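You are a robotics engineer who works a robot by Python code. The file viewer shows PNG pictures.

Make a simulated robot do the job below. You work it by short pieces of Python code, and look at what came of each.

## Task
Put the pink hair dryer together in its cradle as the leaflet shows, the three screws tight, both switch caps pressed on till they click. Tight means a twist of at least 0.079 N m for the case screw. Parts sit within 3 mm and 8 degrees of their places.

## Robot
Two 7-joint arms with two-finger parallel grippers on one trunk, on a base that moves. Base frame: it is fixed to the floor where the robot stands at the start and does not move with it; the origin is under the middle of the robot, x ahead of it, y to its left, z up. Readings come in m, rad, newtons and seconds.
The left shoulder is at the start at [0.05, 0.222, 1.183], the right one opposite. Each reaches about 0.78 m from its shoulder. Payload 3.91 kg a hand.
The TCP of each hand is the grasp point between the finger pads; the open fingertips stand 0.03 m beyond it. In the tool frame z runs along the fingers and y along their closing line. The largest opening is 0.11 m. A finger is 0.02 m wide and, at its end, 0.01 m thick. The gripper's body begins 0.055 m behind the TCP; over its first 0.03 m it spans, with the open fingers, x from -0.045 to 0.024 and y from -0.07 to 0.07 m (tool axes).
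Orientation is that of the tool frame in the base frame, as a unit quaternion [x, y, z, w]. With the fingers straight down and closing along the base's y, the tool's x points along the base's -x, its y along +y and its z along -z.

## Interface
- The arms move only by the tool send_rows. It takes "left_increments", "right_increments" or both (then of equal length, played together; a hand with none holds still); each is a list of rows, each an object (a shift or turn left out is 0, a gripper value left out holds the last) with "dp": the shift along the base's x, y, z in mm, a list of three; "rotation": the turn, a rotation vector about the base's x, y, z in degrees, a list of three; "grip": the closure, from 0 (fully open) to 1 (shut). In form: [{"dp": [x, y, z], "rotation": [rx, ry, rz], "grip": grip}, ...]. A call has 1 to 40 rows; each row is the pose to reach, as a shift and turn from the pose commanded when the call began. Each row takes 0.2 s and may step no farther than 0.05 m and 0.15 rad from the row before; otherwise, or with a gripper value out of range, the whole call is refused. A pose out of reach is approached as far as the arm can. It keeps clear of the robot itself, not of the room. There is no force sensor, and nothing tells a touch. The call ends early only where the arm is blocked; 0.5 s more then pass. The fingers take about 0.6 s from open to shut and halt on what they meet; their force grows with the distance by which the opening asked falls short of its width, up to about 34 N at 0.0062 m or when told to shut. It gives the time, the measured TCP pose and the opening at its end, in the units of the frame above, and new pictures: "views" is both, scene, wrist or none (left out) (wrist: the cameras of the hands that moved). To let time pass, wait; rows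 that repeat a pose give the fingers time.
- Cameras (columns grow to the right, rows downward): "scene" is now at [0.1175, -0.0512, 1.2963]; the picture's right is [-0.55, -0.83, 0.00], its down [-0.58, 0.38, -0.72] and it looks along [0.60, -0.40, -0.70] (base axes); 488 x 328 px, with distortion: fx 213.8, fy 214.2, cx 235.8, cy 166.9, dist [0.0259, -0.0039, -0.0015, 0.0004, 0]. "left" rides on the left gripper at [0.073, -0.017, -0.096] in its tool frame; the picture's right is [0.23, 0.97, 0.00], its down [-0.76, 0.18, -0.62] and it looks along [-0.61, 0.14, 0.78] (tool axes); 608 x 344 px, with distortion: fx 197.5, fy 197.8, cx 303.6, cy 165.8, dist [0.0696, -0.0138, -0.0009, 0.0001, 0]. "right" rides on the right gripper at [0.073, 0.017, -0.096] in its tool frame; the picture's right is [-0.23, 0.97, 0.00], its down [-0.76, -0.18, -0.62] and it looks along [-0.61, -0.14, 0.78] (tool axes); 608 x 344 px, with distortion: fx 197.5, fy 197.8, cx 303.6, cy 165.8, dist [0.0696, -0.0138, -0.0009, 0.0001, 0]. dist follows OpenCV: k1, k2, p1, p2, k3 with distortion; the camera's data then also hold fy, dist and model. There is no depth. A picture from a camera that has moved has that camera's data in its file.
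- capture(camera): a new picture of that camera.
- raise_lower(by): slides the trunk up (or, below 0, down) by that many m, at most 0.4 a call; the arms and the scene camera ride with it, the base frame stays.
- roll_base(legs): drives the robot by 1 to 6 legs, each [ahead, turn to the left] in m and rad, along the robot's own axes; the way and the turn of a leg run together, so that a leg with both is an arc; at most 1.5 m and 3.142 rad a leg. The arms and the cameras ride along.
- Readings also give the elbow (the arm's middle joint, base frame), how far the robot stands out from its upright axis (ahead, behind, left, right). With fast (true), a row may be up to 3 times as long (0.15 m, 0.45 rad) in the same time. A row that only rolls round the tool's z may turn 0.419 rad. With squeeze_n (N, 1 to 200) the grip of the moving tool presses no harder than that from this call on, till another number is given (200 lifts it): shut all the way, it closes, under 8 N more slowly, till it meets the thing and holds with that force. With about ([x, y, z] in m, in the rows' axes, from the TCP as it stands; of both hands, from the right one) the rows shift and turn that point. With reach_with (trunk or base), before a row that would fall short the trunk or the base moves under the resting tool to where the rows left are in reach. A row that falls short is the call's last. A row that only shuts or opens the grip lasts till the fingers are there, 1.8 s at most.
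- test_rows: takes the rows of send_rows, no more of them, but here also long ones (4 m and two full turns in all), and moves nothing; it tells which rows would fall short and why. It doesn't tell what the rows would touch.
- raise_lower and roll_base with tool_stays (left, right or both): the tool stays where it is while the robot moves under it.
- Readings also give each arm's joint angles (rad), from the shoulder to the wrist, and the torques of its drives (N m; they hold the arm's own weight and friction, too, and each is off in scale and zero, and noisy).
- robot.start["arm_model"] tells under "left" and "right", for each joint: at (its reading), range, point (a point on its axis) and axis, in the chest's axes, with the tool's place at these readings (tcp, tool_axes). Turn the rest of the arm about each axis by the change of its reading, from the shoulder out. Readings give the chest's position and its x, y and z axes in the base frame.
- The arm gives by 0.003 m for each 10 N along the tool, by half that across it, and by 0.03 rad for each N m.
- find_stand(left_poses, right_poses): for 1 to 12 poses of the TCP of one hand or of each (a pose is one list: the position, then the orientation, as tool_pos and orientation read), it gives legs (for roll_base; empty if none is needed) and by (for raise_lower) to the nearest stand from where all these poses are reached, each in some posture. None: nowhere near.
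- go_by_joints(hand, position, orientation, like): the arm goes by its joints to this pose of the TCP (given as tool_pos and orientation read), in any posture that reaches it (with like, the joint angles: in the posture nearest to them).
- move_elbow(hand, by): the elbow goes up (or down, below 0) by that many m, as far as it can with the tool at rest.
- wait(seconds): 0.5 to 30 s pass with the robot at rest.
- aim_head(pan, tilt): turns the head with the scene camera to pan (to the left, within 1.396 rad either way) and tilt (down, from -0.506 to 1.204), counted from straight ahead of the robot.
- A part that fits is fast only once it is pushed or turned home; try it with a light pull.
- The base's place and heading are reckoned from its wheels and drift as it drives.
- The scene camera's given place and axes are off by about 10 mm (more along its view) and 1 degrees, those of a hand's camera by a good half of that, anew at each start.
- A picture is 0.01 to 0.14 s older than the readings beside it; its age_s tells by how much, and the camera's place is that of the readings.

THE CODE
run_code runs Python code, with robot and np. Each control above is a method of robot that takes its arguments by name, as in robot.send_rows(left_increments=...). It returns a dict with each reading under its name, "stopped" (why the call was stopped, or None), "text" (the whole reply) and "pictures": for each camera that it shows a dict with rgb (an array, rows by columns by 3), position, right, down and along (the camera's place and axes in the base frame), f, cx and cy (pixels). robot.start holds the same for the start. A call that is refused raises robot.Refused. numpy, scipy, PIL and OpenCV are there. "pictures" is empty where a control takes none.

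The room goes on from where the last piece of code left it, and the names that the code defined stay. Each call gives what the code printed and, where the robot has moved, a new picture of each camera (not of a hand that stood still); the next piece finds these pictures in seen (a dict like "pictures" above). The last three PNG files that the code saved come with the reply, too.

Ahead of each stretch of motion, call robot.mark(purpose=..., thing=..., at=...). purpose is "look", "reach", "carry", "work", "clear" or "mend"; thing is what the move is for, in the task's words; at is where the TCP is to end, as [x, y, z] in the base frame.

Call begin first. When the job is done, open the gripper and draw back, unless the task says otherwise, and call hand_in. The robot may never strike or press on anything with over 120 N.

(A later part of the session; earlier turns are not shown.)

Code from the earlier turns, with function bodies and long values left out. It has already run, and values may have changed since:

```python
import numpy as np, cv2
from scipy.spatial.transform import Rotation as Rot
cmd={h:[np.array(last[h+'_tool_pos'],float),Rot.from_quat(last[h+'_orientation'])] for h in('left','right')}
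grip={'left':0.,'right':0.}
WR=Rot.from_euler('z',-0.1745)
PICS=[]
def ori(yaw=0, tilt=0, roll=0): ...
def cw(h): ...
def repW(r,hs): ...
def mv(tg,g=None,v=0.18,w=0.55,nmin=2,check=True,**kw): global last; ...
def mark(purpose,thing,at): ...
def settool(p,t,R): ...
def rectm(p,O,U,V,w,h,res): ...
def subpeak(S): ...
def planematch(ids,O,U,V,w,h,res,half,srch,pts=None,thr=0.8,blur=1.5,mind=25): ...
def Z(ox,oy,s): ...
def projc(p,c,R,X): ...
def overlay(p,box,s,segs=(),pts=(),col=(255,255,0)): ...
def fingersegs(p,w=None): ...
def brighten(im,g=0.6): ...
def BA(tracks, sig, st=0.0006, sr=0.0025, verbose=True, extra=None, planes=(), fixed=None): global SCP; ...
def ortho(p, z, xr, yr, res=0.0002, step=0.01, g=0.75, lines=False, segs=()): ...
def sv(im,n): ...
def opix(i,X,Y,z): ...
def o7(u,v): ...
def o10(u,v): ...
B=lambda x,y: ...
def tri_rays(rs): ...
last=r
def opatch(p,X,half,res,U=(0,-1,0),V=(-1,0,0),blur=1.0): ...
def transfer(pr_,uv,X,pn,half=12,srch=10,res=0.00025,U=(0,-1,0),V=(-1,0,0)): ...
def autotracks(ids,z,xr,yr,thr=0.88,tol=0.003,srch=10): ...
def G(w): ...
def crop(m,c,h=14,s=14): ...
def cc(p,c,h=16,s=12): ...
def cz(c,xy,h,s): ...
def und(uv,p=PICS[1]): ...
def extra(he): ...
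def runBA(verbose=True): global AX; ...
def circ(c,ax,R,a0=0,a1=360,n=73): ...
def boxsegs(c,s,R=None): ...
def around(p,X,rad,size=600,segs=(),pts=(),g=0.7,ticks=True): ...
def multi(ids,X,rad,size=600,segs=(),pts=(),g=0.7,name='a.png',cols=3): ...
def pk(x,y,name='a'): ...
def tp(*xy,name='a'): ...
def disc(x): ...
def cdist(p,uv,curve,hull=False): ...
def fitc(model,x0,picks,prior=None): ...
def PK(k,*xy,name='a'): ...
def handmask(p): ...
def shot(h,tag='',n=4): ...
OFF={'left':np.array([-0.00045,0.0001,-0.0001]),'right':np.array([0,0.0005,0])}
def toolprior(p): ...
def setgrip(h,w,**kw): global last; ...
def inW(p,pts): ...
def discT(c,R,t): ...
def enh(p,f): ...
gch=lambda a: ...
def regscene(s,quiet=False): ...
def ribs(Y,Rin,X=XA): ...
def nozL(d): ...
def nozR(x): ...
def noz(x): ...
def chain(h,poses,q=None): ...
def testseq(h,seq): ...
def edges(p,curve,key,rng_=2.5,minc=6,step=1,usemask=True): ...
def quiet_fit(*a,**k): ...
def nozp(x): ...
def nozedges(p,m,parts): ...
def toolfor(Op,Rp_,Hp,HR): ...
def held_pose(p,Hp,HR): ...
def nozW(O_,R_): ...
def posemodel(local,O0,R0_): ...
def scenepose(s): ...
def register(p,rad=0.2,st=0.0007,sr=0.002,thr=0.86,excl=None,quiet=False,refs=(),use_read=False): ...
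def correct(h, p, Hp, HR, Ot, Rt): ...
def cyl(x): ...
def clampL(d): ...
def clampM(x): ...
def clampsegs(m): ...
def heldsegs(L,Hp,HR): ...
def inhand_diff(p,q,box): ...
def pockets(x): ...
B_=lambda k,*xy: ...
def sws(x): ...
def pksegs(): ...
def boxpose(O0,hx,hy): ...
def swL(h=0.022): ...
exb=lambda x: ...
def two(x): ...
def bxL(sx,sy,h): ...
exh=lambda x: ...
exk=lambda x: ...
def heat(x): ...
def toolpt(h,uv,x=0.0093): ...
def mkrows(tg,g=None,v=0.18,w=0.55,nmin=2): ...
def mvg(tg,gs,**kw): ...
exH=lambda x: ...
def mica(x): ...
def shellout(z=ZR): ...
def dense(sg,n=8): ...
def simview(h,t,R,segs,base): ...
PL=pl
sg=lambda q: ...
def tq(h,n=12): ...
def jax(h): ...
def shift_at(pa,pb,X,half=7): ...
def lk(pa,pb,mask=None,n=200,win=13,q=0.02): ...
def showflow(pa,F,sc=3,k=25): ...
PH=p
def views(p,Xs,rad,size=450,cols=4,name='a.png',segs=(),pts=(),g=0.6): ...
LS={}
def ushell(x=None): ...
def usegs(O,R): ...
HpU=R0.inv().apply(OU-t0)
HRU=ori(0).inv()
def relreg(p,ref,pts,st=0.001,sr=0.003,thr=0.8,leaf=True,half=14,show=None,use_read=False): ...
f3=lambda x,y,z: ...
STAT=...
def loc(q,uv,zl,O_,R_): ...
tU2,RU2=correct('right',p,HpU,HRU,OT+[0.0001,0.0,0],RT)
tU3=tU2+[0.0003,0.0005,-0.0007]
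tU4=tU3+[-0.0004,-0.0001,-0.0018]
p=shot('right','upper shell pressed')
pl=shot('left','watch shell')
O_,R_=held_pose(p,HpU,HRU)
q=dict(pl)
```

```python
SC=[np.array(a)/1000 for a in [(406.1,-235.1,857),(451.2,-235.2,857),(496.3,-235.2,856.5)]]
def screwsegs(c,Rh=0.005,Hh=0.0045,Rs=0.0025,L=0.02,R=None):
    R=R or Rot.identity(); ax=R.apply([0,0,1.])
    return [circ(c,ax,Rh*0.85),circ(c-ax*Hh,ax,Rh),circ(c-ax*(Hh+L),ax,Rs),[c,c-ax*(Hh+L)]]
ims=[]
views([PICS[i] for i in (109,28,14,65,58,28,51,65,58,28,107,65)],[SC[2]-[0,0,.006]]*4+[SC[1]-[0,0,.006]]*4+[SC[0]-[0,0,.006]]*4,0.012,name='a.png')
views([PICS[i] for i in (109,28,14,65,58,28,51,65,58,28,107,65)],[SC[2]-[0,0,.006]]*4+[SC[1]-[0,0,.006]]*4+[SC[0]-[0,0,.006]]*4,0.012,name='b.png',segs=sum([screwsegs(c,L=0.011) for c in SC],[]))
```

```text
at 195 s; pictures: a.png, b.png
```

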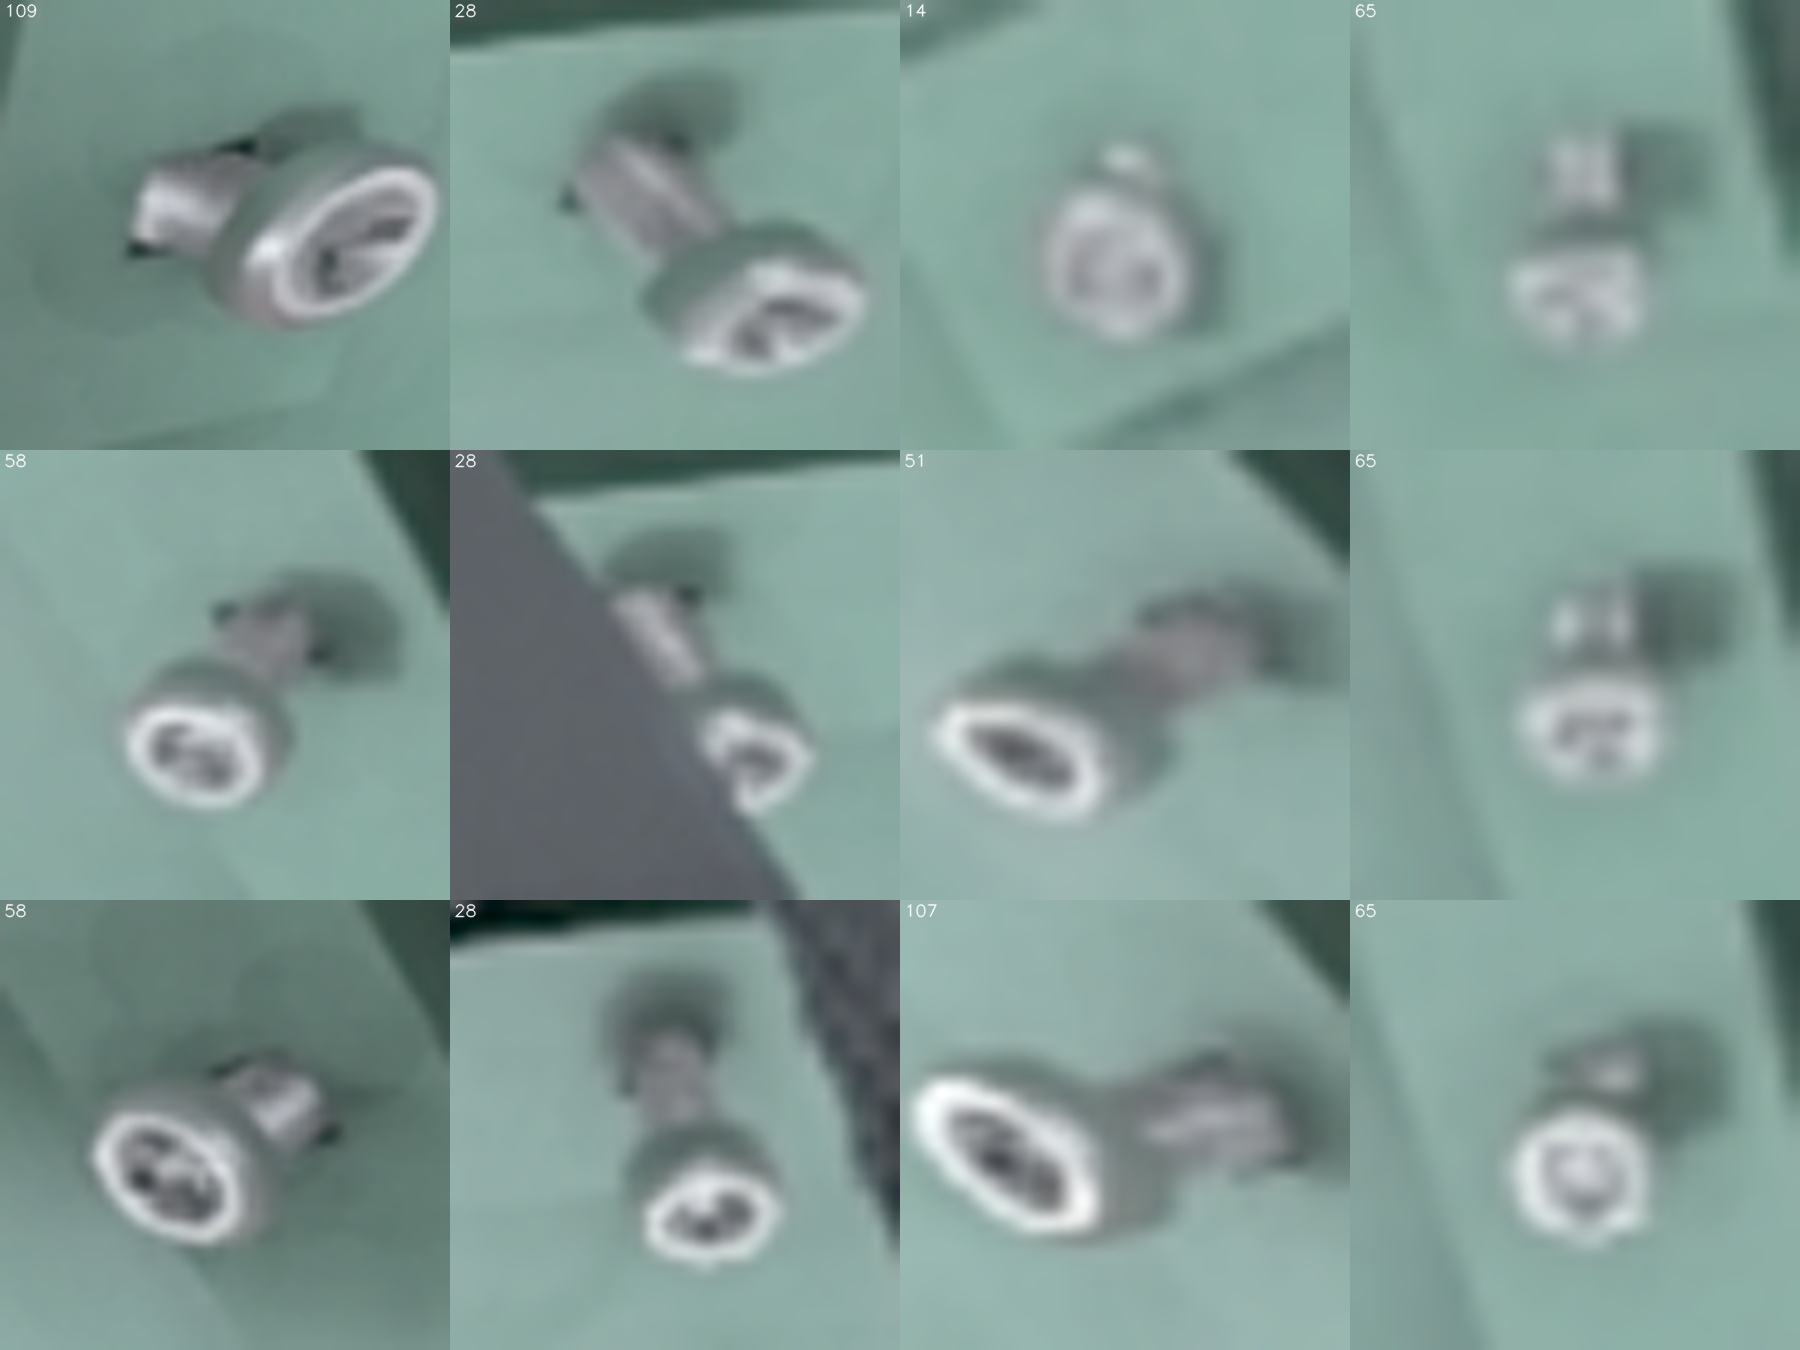

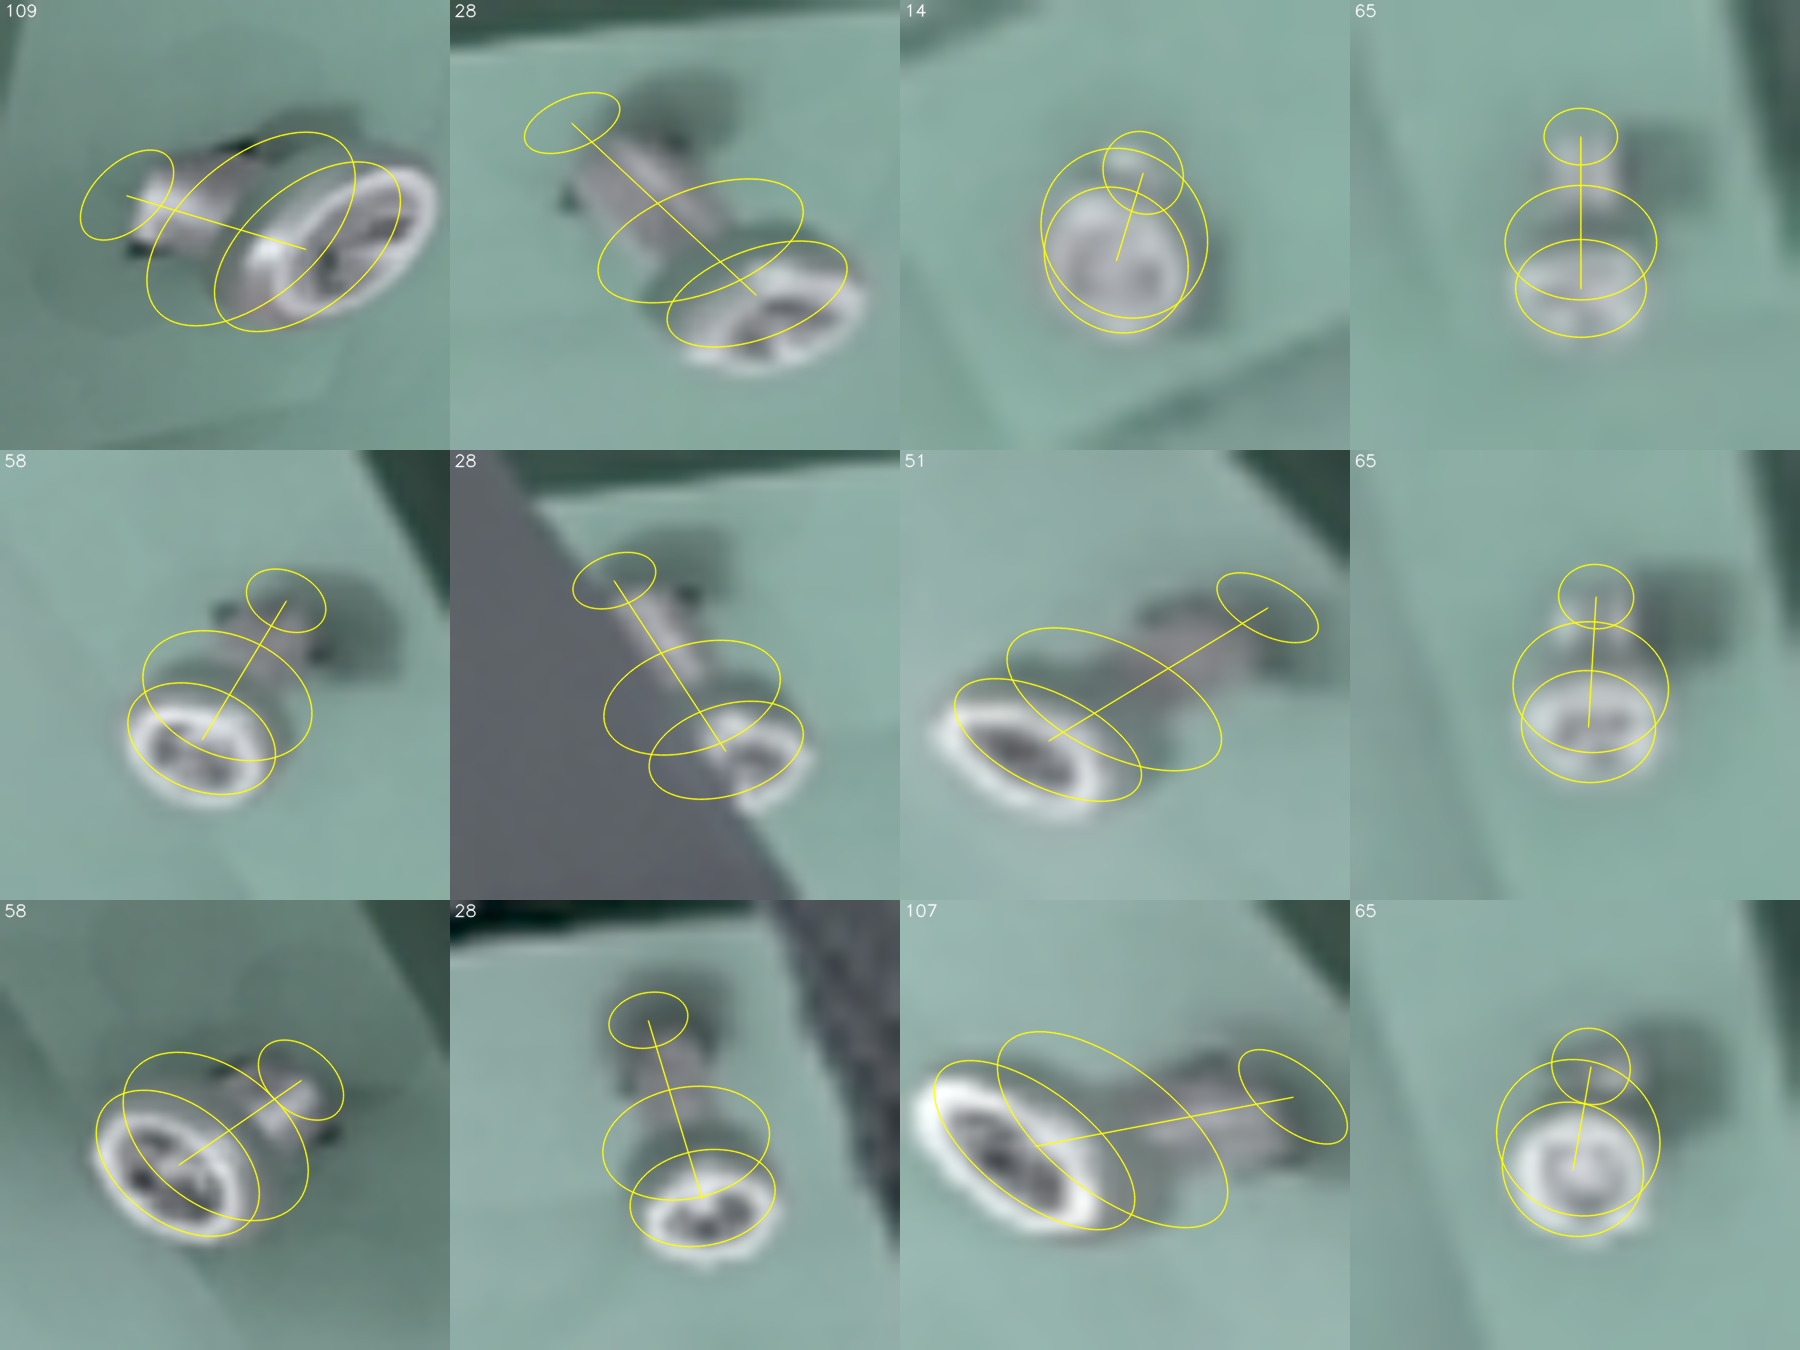

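```python
SC=[None]*3
SC[2]=tp((355,241),(775,318),(1116,265),(1580,297))
SC[1]=tp((195,755),(752,762),(1022,760),(1592,730))
SC[0]=tp((168,1176),(710,1217),(1005,1156),(1582,1174))
tp((128,254),(563,210)); tp((250,143),(688,143))
views([PICS[i] for i in (109,28,14,65,58,28,51,65,58,28,107,65)],[SC[2]-[0,0,.006]]*4+[SC[1]-[0,0,.006]]*4+[SC[0]-[0,0,.006]]*4,0.012,name='b.png',segs=sum([screwsegs(c,0.0046,0.0036,0.0022,L=0.0095) for c in SC],[]))
```

```text
[ 495.7 -235.   858.6] [[-1.6, 0.3], [-0.3, 0.1], [0.4, 0.4], [0.0, 0.3]]
[ 451.2 -234.8  858.8] [[0.3, 0.0], [-0.9, 0.4], [0.4, -0.3], [0.1, 0.6]]
[ 406.  -234.4  859.2] [[0.1, -0.2], [-0.0, 0.1], [-0.0, -0.4], [-0.1, 0.5]]
[ 496.3 -238.4  845.8] [[-1.4, -3.5], [3.3, 0.1]]
[ 495.1 -231.6  846.9] [[1.8, 3.9], [-3.9, 0.0]]
at 195 s; pictures: b.png
```

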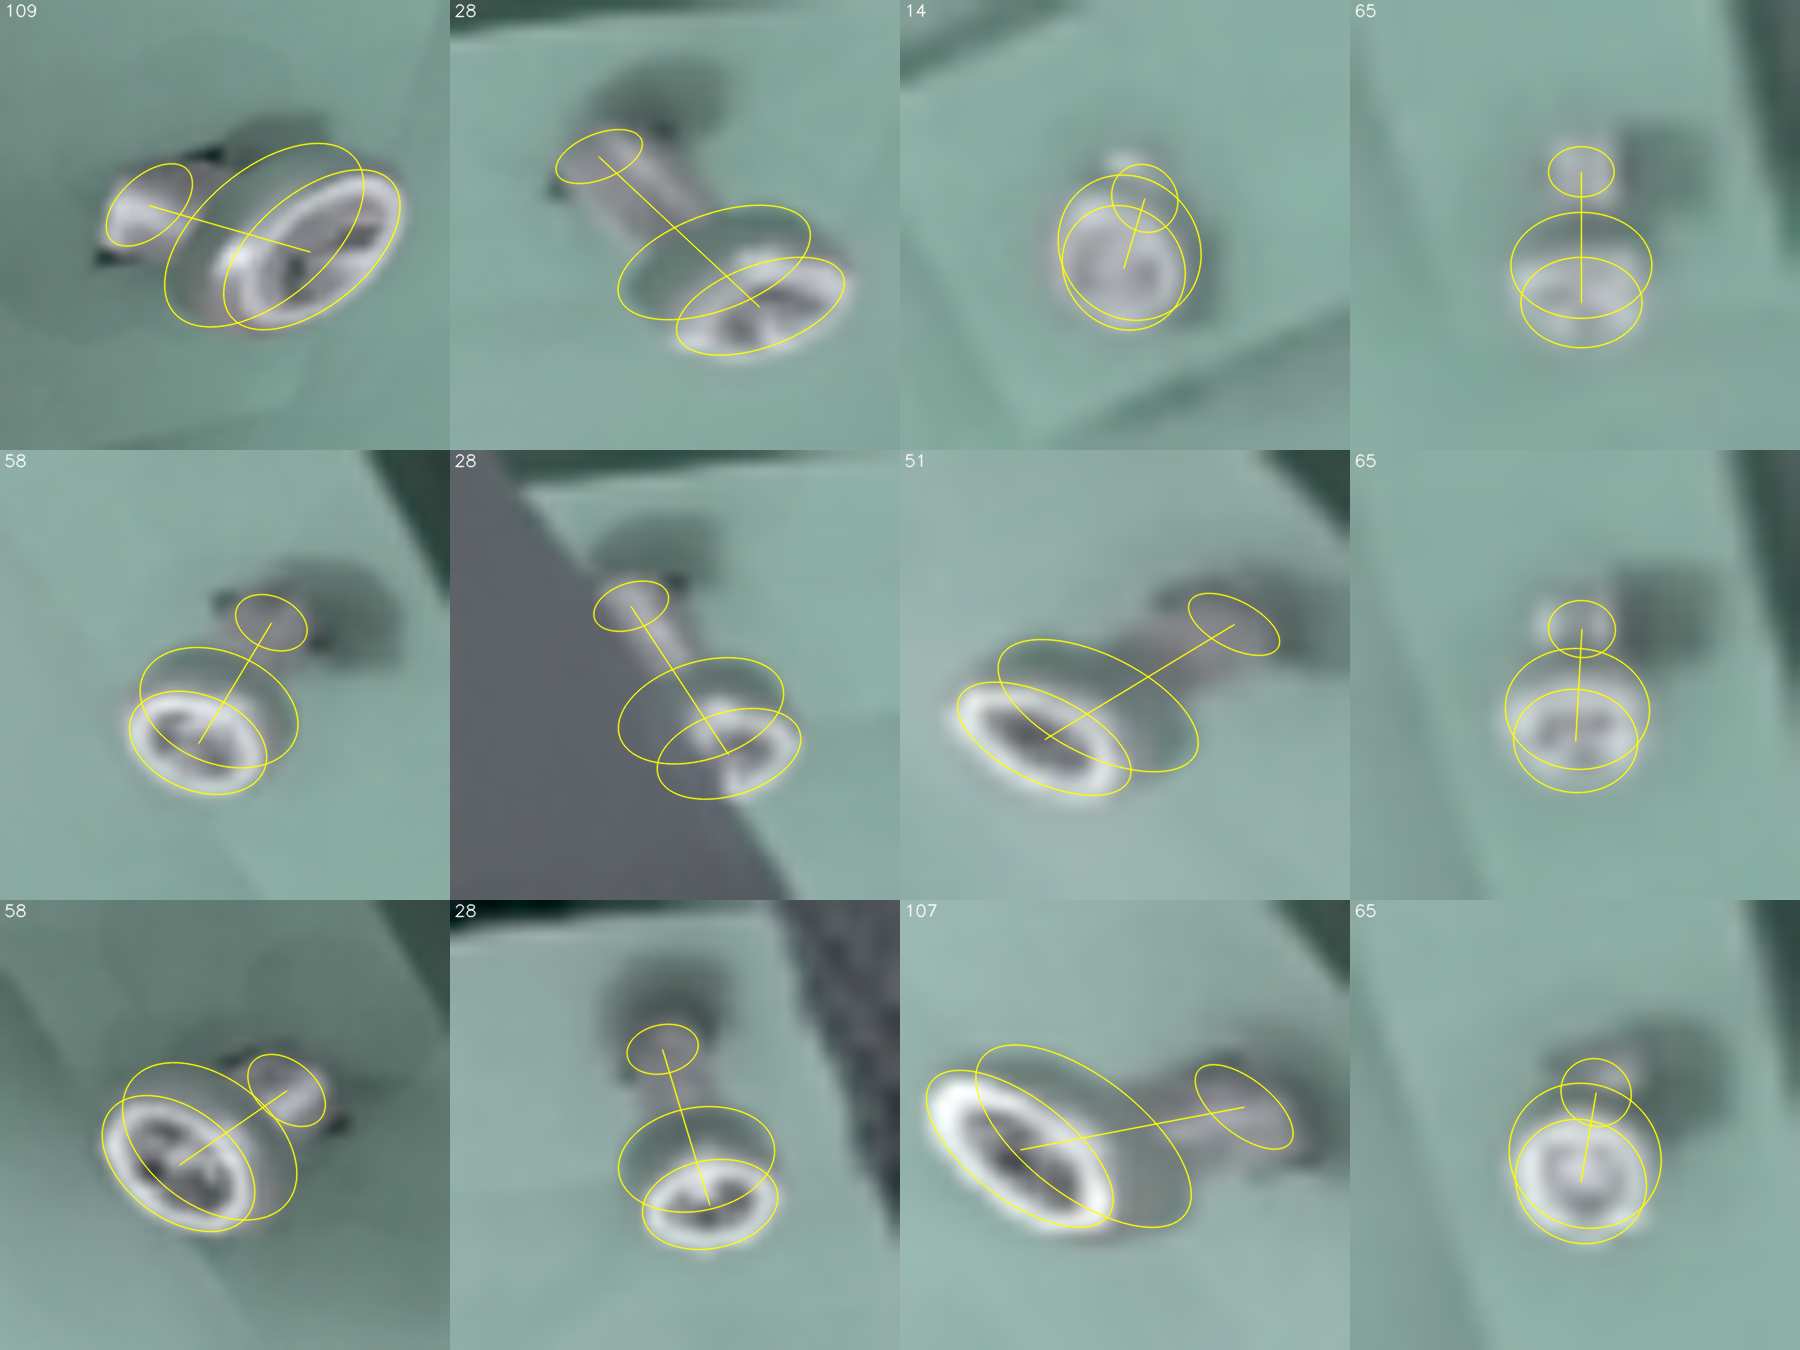

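```python
mark('clear','upper shell',tU4+[0,0,0.04])
setgrip('right',0.058)
ZH=0.0215
tS=SC[1]+[0,0,ZH]-OFF['right']
mark('reach','case screw',tS)
mvg({'right':[(tU4+[-0.002,0,0.04],RU2,0.09),(np.array([0.47,-0.13,0.955]),ori(0)),(tS+[0,0,0.035],ori(0),0.15),(tS,ori(0),0.06)]},(0.2,0.7),g={'right':G(0.022)})
p=shot('right','at screw 2')
multi([p['id']],SC[1],0.03,900,segs=lambda q:screwsegs(SC[1],0.0046,0.0036,0.0022,L=0.0095)+fingersegs(q,0.022))
pl=shot('left','shell released'); settool(pl,*PL['T'])
q=dict(pl); q['rgb']=brighten(pl['rgb']); sv(overlay(q,(0,40,300,300),4,[]),'b.png')
```

```text
t 195.1 stopped None
  right [ 0.4955 -0.0234  0.914 ] err mm [-0.6  0.9 -0.8] deg [0.08 0.28 0.19] w 0.0577 
    q [1.435, 0.321, -1.646, 1.627, 1.436, -1.459, 1.318] tq [14.45, -1.17, 6.19, 0.2, -0.05, 0.01, 0.1]
t 198.2 stopped None
  right [ 0.4507 -0.2341  0.8798] err mm [-0.5  1.1 -0.5] deg [-0.26  0.32  0.13] w 0.0217 
    q [1.349, 1.011, -1.695, 1.997, 1.33, -1.344, 1.023] tq [10.55, 0.55, 5.42, 0.59, -0.08, 0.06, 0.02]
pic 119 right at screw 2
pic 120 left shell released
at 198 s; pictures: scene, right, a.png, b.png
```

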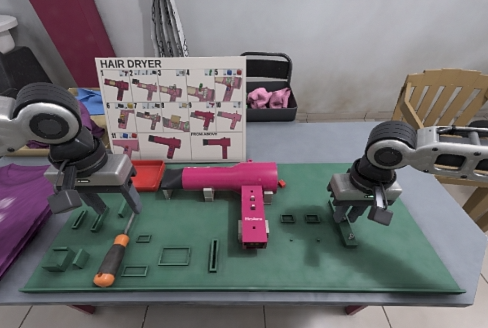

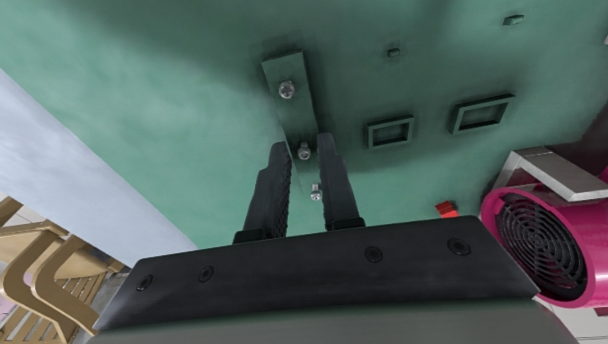

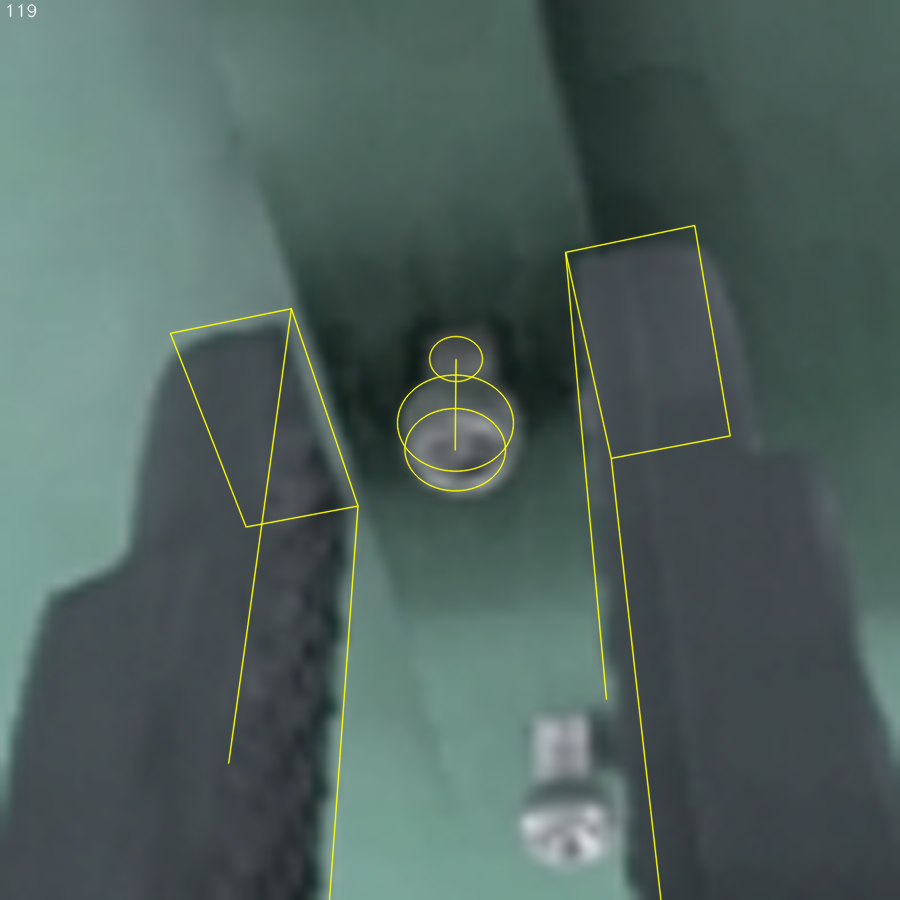

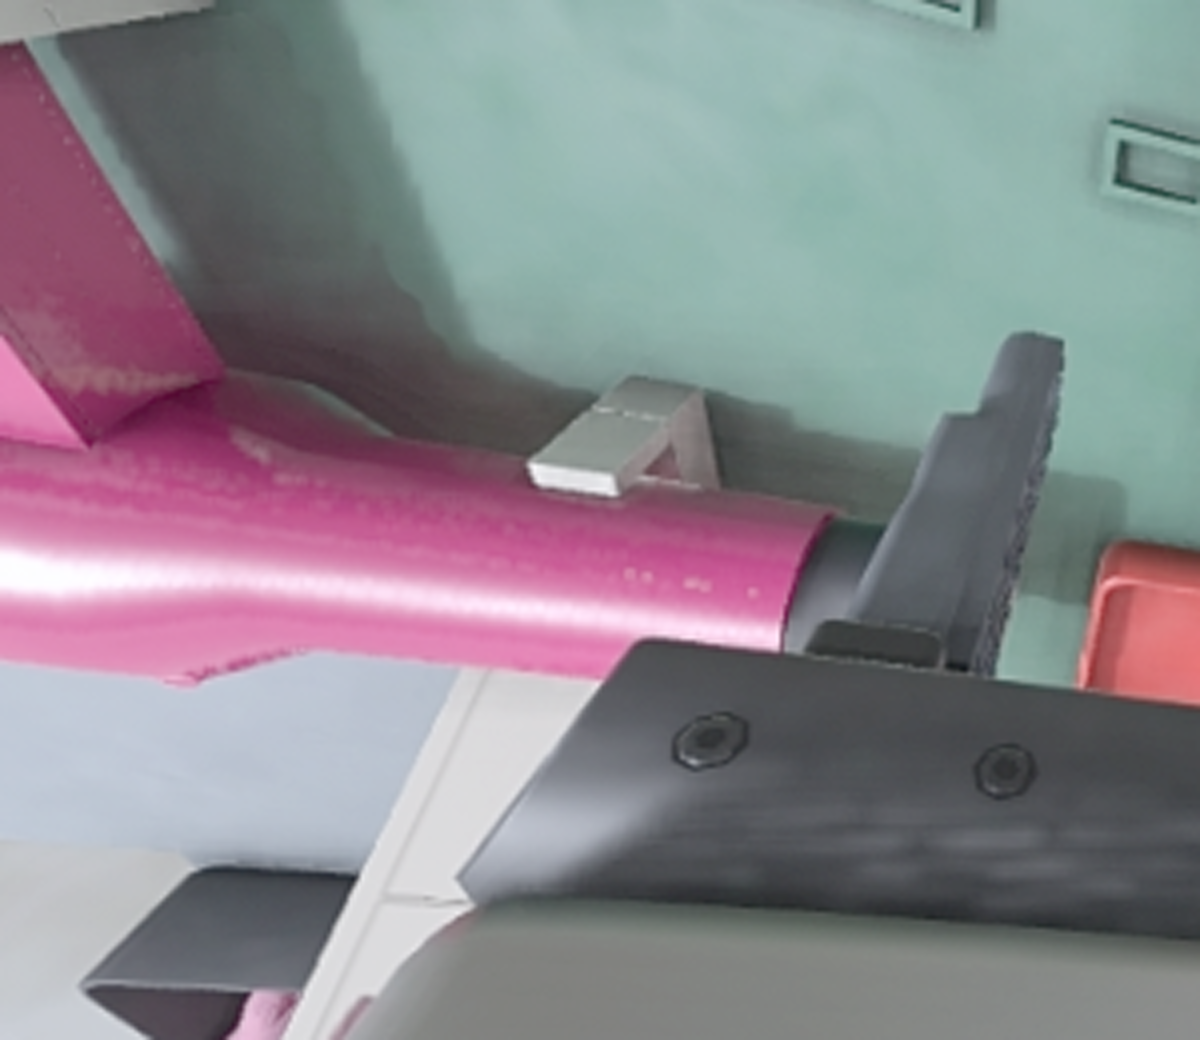

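```python
def gripmove(h,d,**kw):
    # small shift, then shut, in one call
    global last
    dp=(WR.apply(d)*1000).tolist()
    r=robot.send_rows(**{h+'_increments':[{'dp':dp},{'dp':dp,'grip':1.0}]},**kw); last=r; grip[h]=1.0; cmd[h][0]=cmd[h][0]+np.array(dp)/1000; repW(r,(h,)); return r
gripmove('right',np.array([0,0.0004,0]),squeeze_n=12)
pg=shot('right','screw 2 gripped')
ZT=0.8991
HOLE={'h2':np.array([0.4956,-0.0241,ZT]),'h1':np.array([0.4036,-0.0238,ZT]),'lug':np.array([0.5996,-0.0244,ZT+0.0003])}
LSC=0.0265
tc,Rc=cw('right'); tI=HOLE['h2']+[-0.0004,-0.0002,ZH+LSC]
mark('carry','case screw',tI-[0,0,0.015])
mv({'right':[(tc+[0,0,0.022],Rc,0.04),(tc+[0.003,0.03,0.06],Rc,0.15),(np.array([0.49,-0.07,0.972]),ori(0)),(tI+[0,0,0.016],ori(0),0.1),(tI+[0,0,0.005],ori(0),0.04)]})
p=shot('right','screw 2 hover'); relreg(p,PH,[(PICS[111],x) for x in STAT])
hs=lambda q:screwsegs(inW(q,np.array([0,0,ZH])),0.0046,0.0036,0.0022,L=LSC-0.0036)
def holesq(c,a=0.00265): return dense([[c+np.array(d) for d in[(-a,-a,0),(a,-a,0),(a,a,0),(-a,a,0),(-a,-a,0)]]])
views([pg,p,p],[inW(pg,np.array([0,0,0.033])),inW(p,np.array([0,0,0.04])),inW(p,np.array([0,0,0.04]))],0.02,600,3)
multi([p['id']],inW(p,np.array([0,0,0.04])),0.02,900,segs=lambda q:hs(q)+holesq(HOLE['h2']),name='b.png')
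```

```text
t 199.5 stopped None
  right [ 0.4507 -0.2344  0.8806] err mm [-0.5  0.4  0.3] deg [-0.36  0.2   0.13] w 0.008 
    q [1.349, 1.007, -1.695, 1.998, 1.33, -1.346, 1.026] tq [10.44, 0.71, 5.6, 0.86, 0.04, -0.01, 0.01]
pic 121 right screw 2 gripped
t 202.8 stopped None
  right [ 0.4954 -0.0233  0.9515] err mm [ 0.2  1.  -0.6] deg [-0.36  0.2   0.13] w 0.008 
    q [1.484, 0.323, -1.595, 1.646, 1.487, -1.531, 1.325] tq [13.79, -0.95, 5.89, 0.01, -0.1, 0.1, 0.05]
pic 122 right screw 2 hover
relreg 122 n 24 med 0.13 T-cmd mm [0.05 0.48 0.2 ] deg [-0.23  0.14  0.14] sd [0.17 0.18 0.11]
at 203 s; pictures: scene, right, a.png, b.png
```

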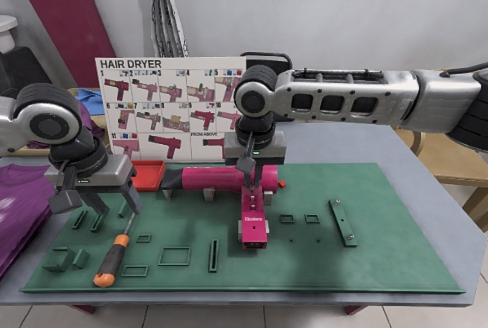

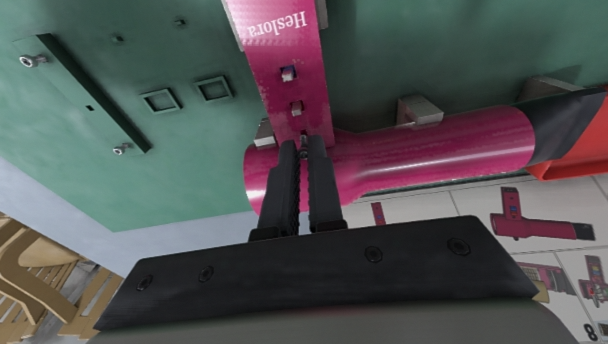

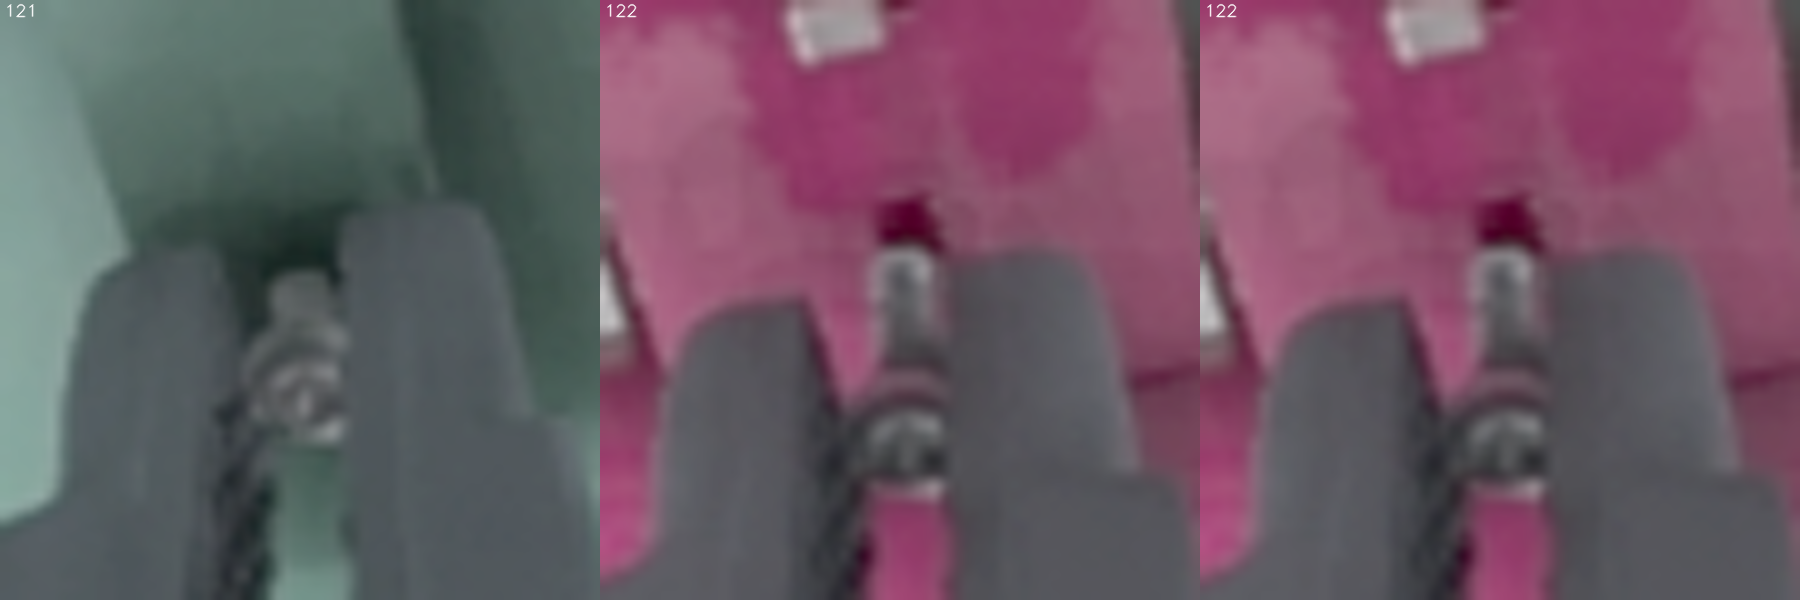

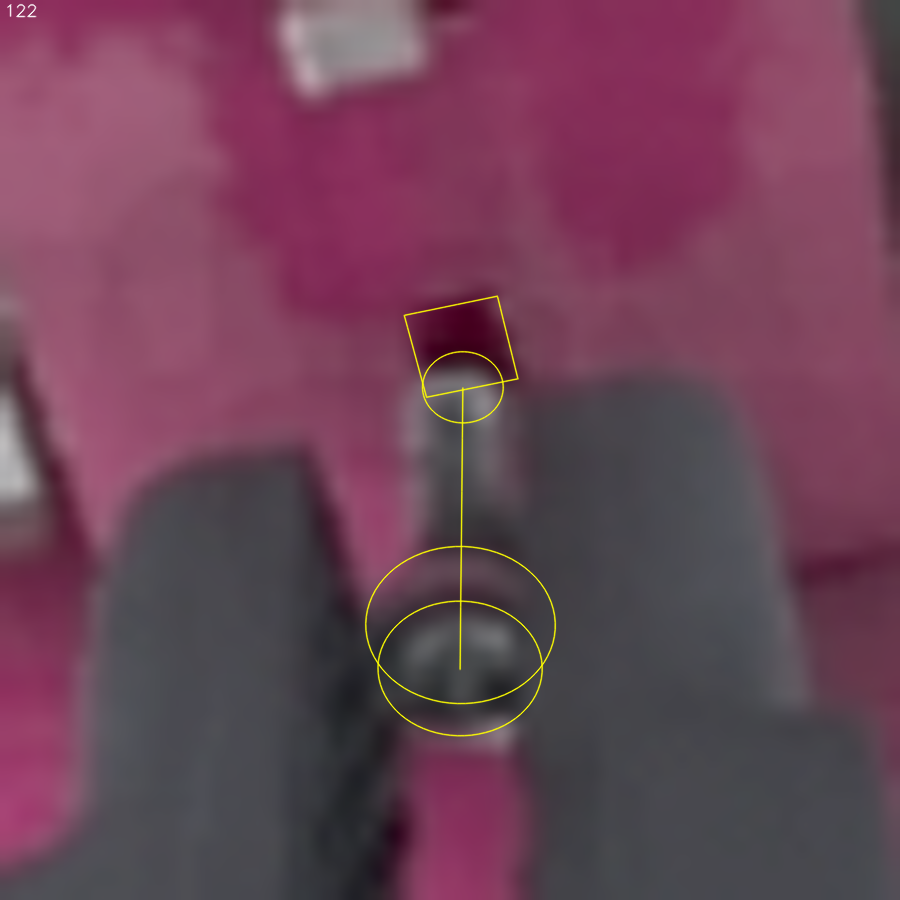

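```python
tI2=tI+[-0.00045,0.0002,0]
mv({'right':[(tI2+[0,0,0.002],ori(0),0.01),(tI2+[0,0,-0.003],ori(0),0.008)]})
p=shot('right','screw 2 entering'); relreg(p,PH,[(PICS[122],x) for x in STAT],st=0.002)
multi([p['id']],inW(p,np.array([0,0,0.04])),0.02,900,segs=lambda q:hs(q)+holesq(HOLE['h2']),name='b.png')
multi([122,p['id']],inW(p,np.array([0,0,0.04])),0.02,800)
print(inhand_diff(p,PICS[122],(298,145,310,160)))
```

```text
t 204.2 stopped None
  right [ 0.4942 -0.024   0.944 ] err mm [-0.6  0.1 -0.1] deg [-0.26  0.32  0.13] w 0.008 
    q [1.47, 0.321, -1.604, 1.641, 1.473, -1.518, 1.323] tq [14.13, -0.73, 6.09, 0.08, -0.02, 0.07, 0.02]
pic 123 right screw 2 entering
relreg 123 n 27 med 0.11 T-cmd mm [0.82 0.27 0.09] deg [-0.22  0.2   0.16] sd [0.12 0.13 0.08]
(array([-0.04, -0.13], dtype=float32), 0.86)
at 204 s; pictures: scene, right, b.png, a.png
```

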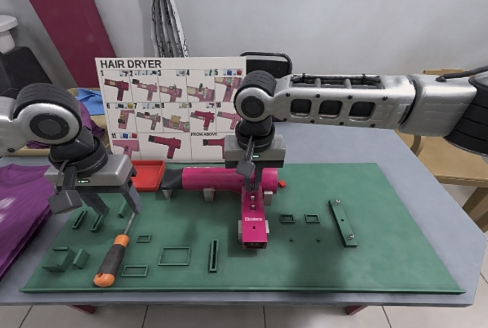

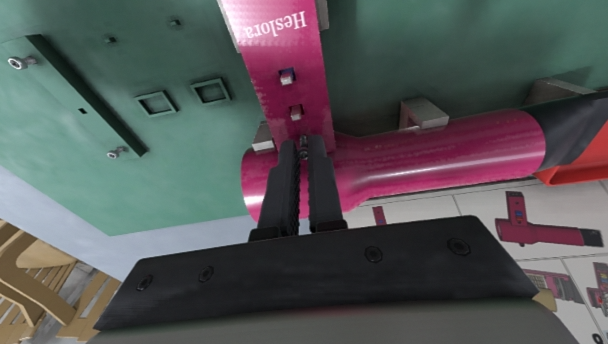

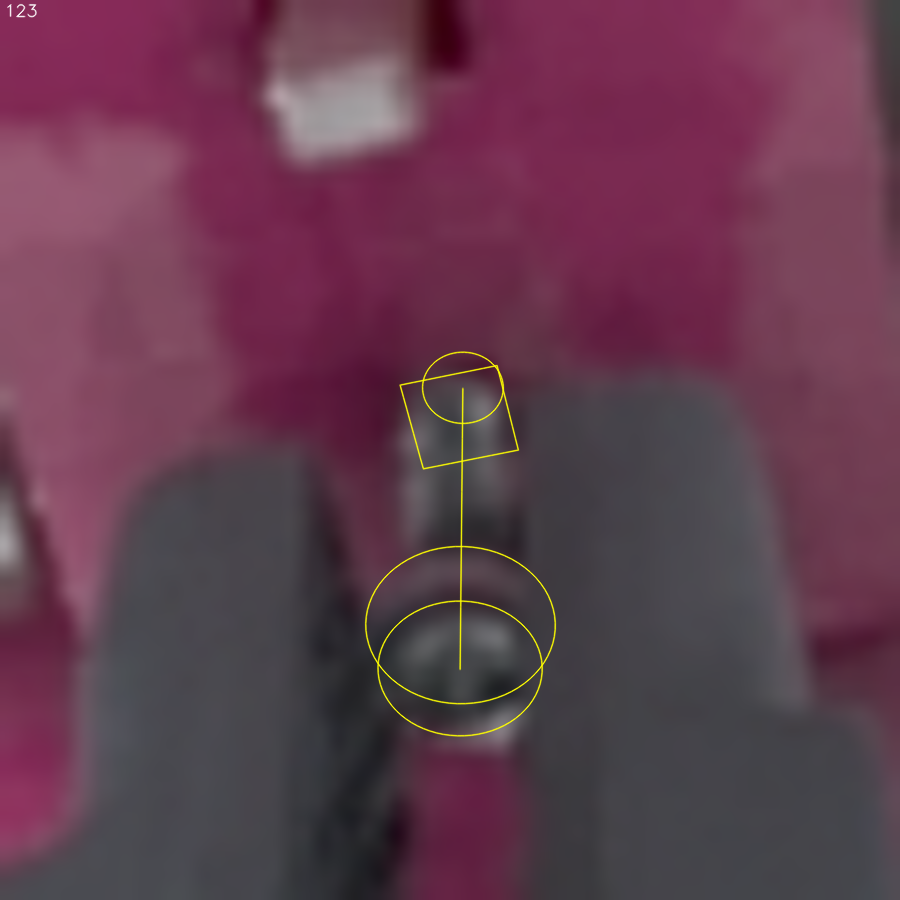

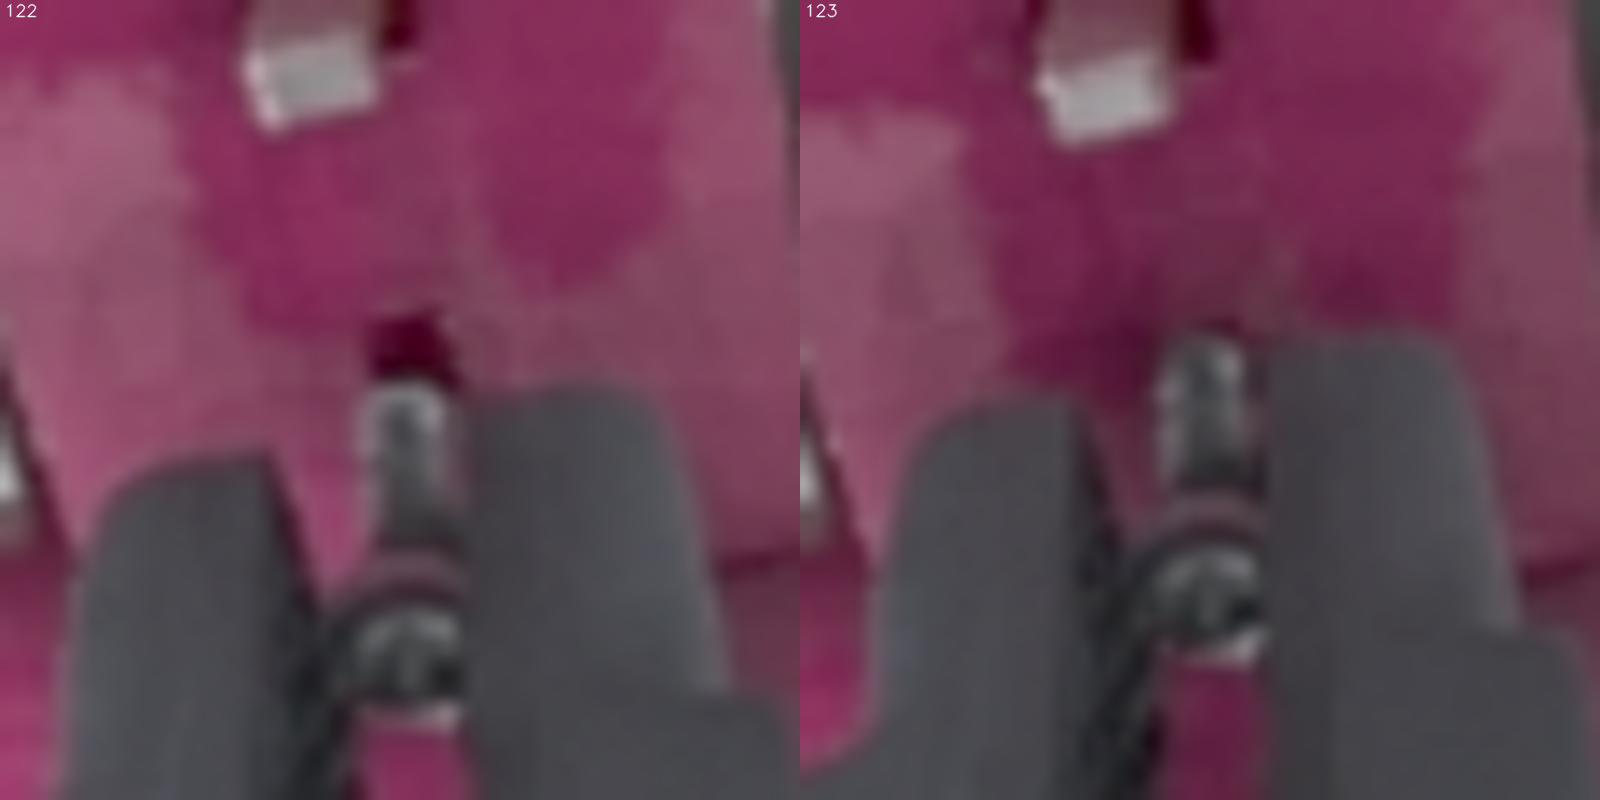

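```python
tI3=tI2+[-0.0003,0,0]
mv({'right':[(tI3+[0,0,-0.009],ori(0),0.01)]})
p=shot('right','screw 2 in'); relreg(p,PH,[(PICS[123],x) for x in STAT],st=0.002)
multi([p['id']],inW(p,np.array([0,0,0.04])),0.02,900,segs=lambda q:hs(q)+holesq(HOLE['h2']),name='b.png')
multi([123,p['id']],inW(p,np.array([0,0,0.04])),0.02,800)
print(inhand_diff(p,PICS[122],(298,147,310,160)))
```

```text
t 205.4 stopped None
  right [ 0.4936 -0.023   0.9387] err mm [-0.9  1.1  0.6] deg [-0.36  0.2   0.13] w 0.008 
    q [1.459, 0.321, -1.609, 1.639, 1.463, -1.51, 1.323] tq [13.58, -0.41, 5.97, 0.5, -0.1, 0.09, 0.1]
pic 124 right screw 2 in
relreg 124 n 25 med 0.16 T-cmd mm [0.55 0.24 0.19] deg [-0.17  0.23  0.15] sd [0.13 0.15 0.09]
(array([-0.12,  0.03], dtype=float32), 0.8)
at 205 s; pictures: scene, right, b.png, a.png
```

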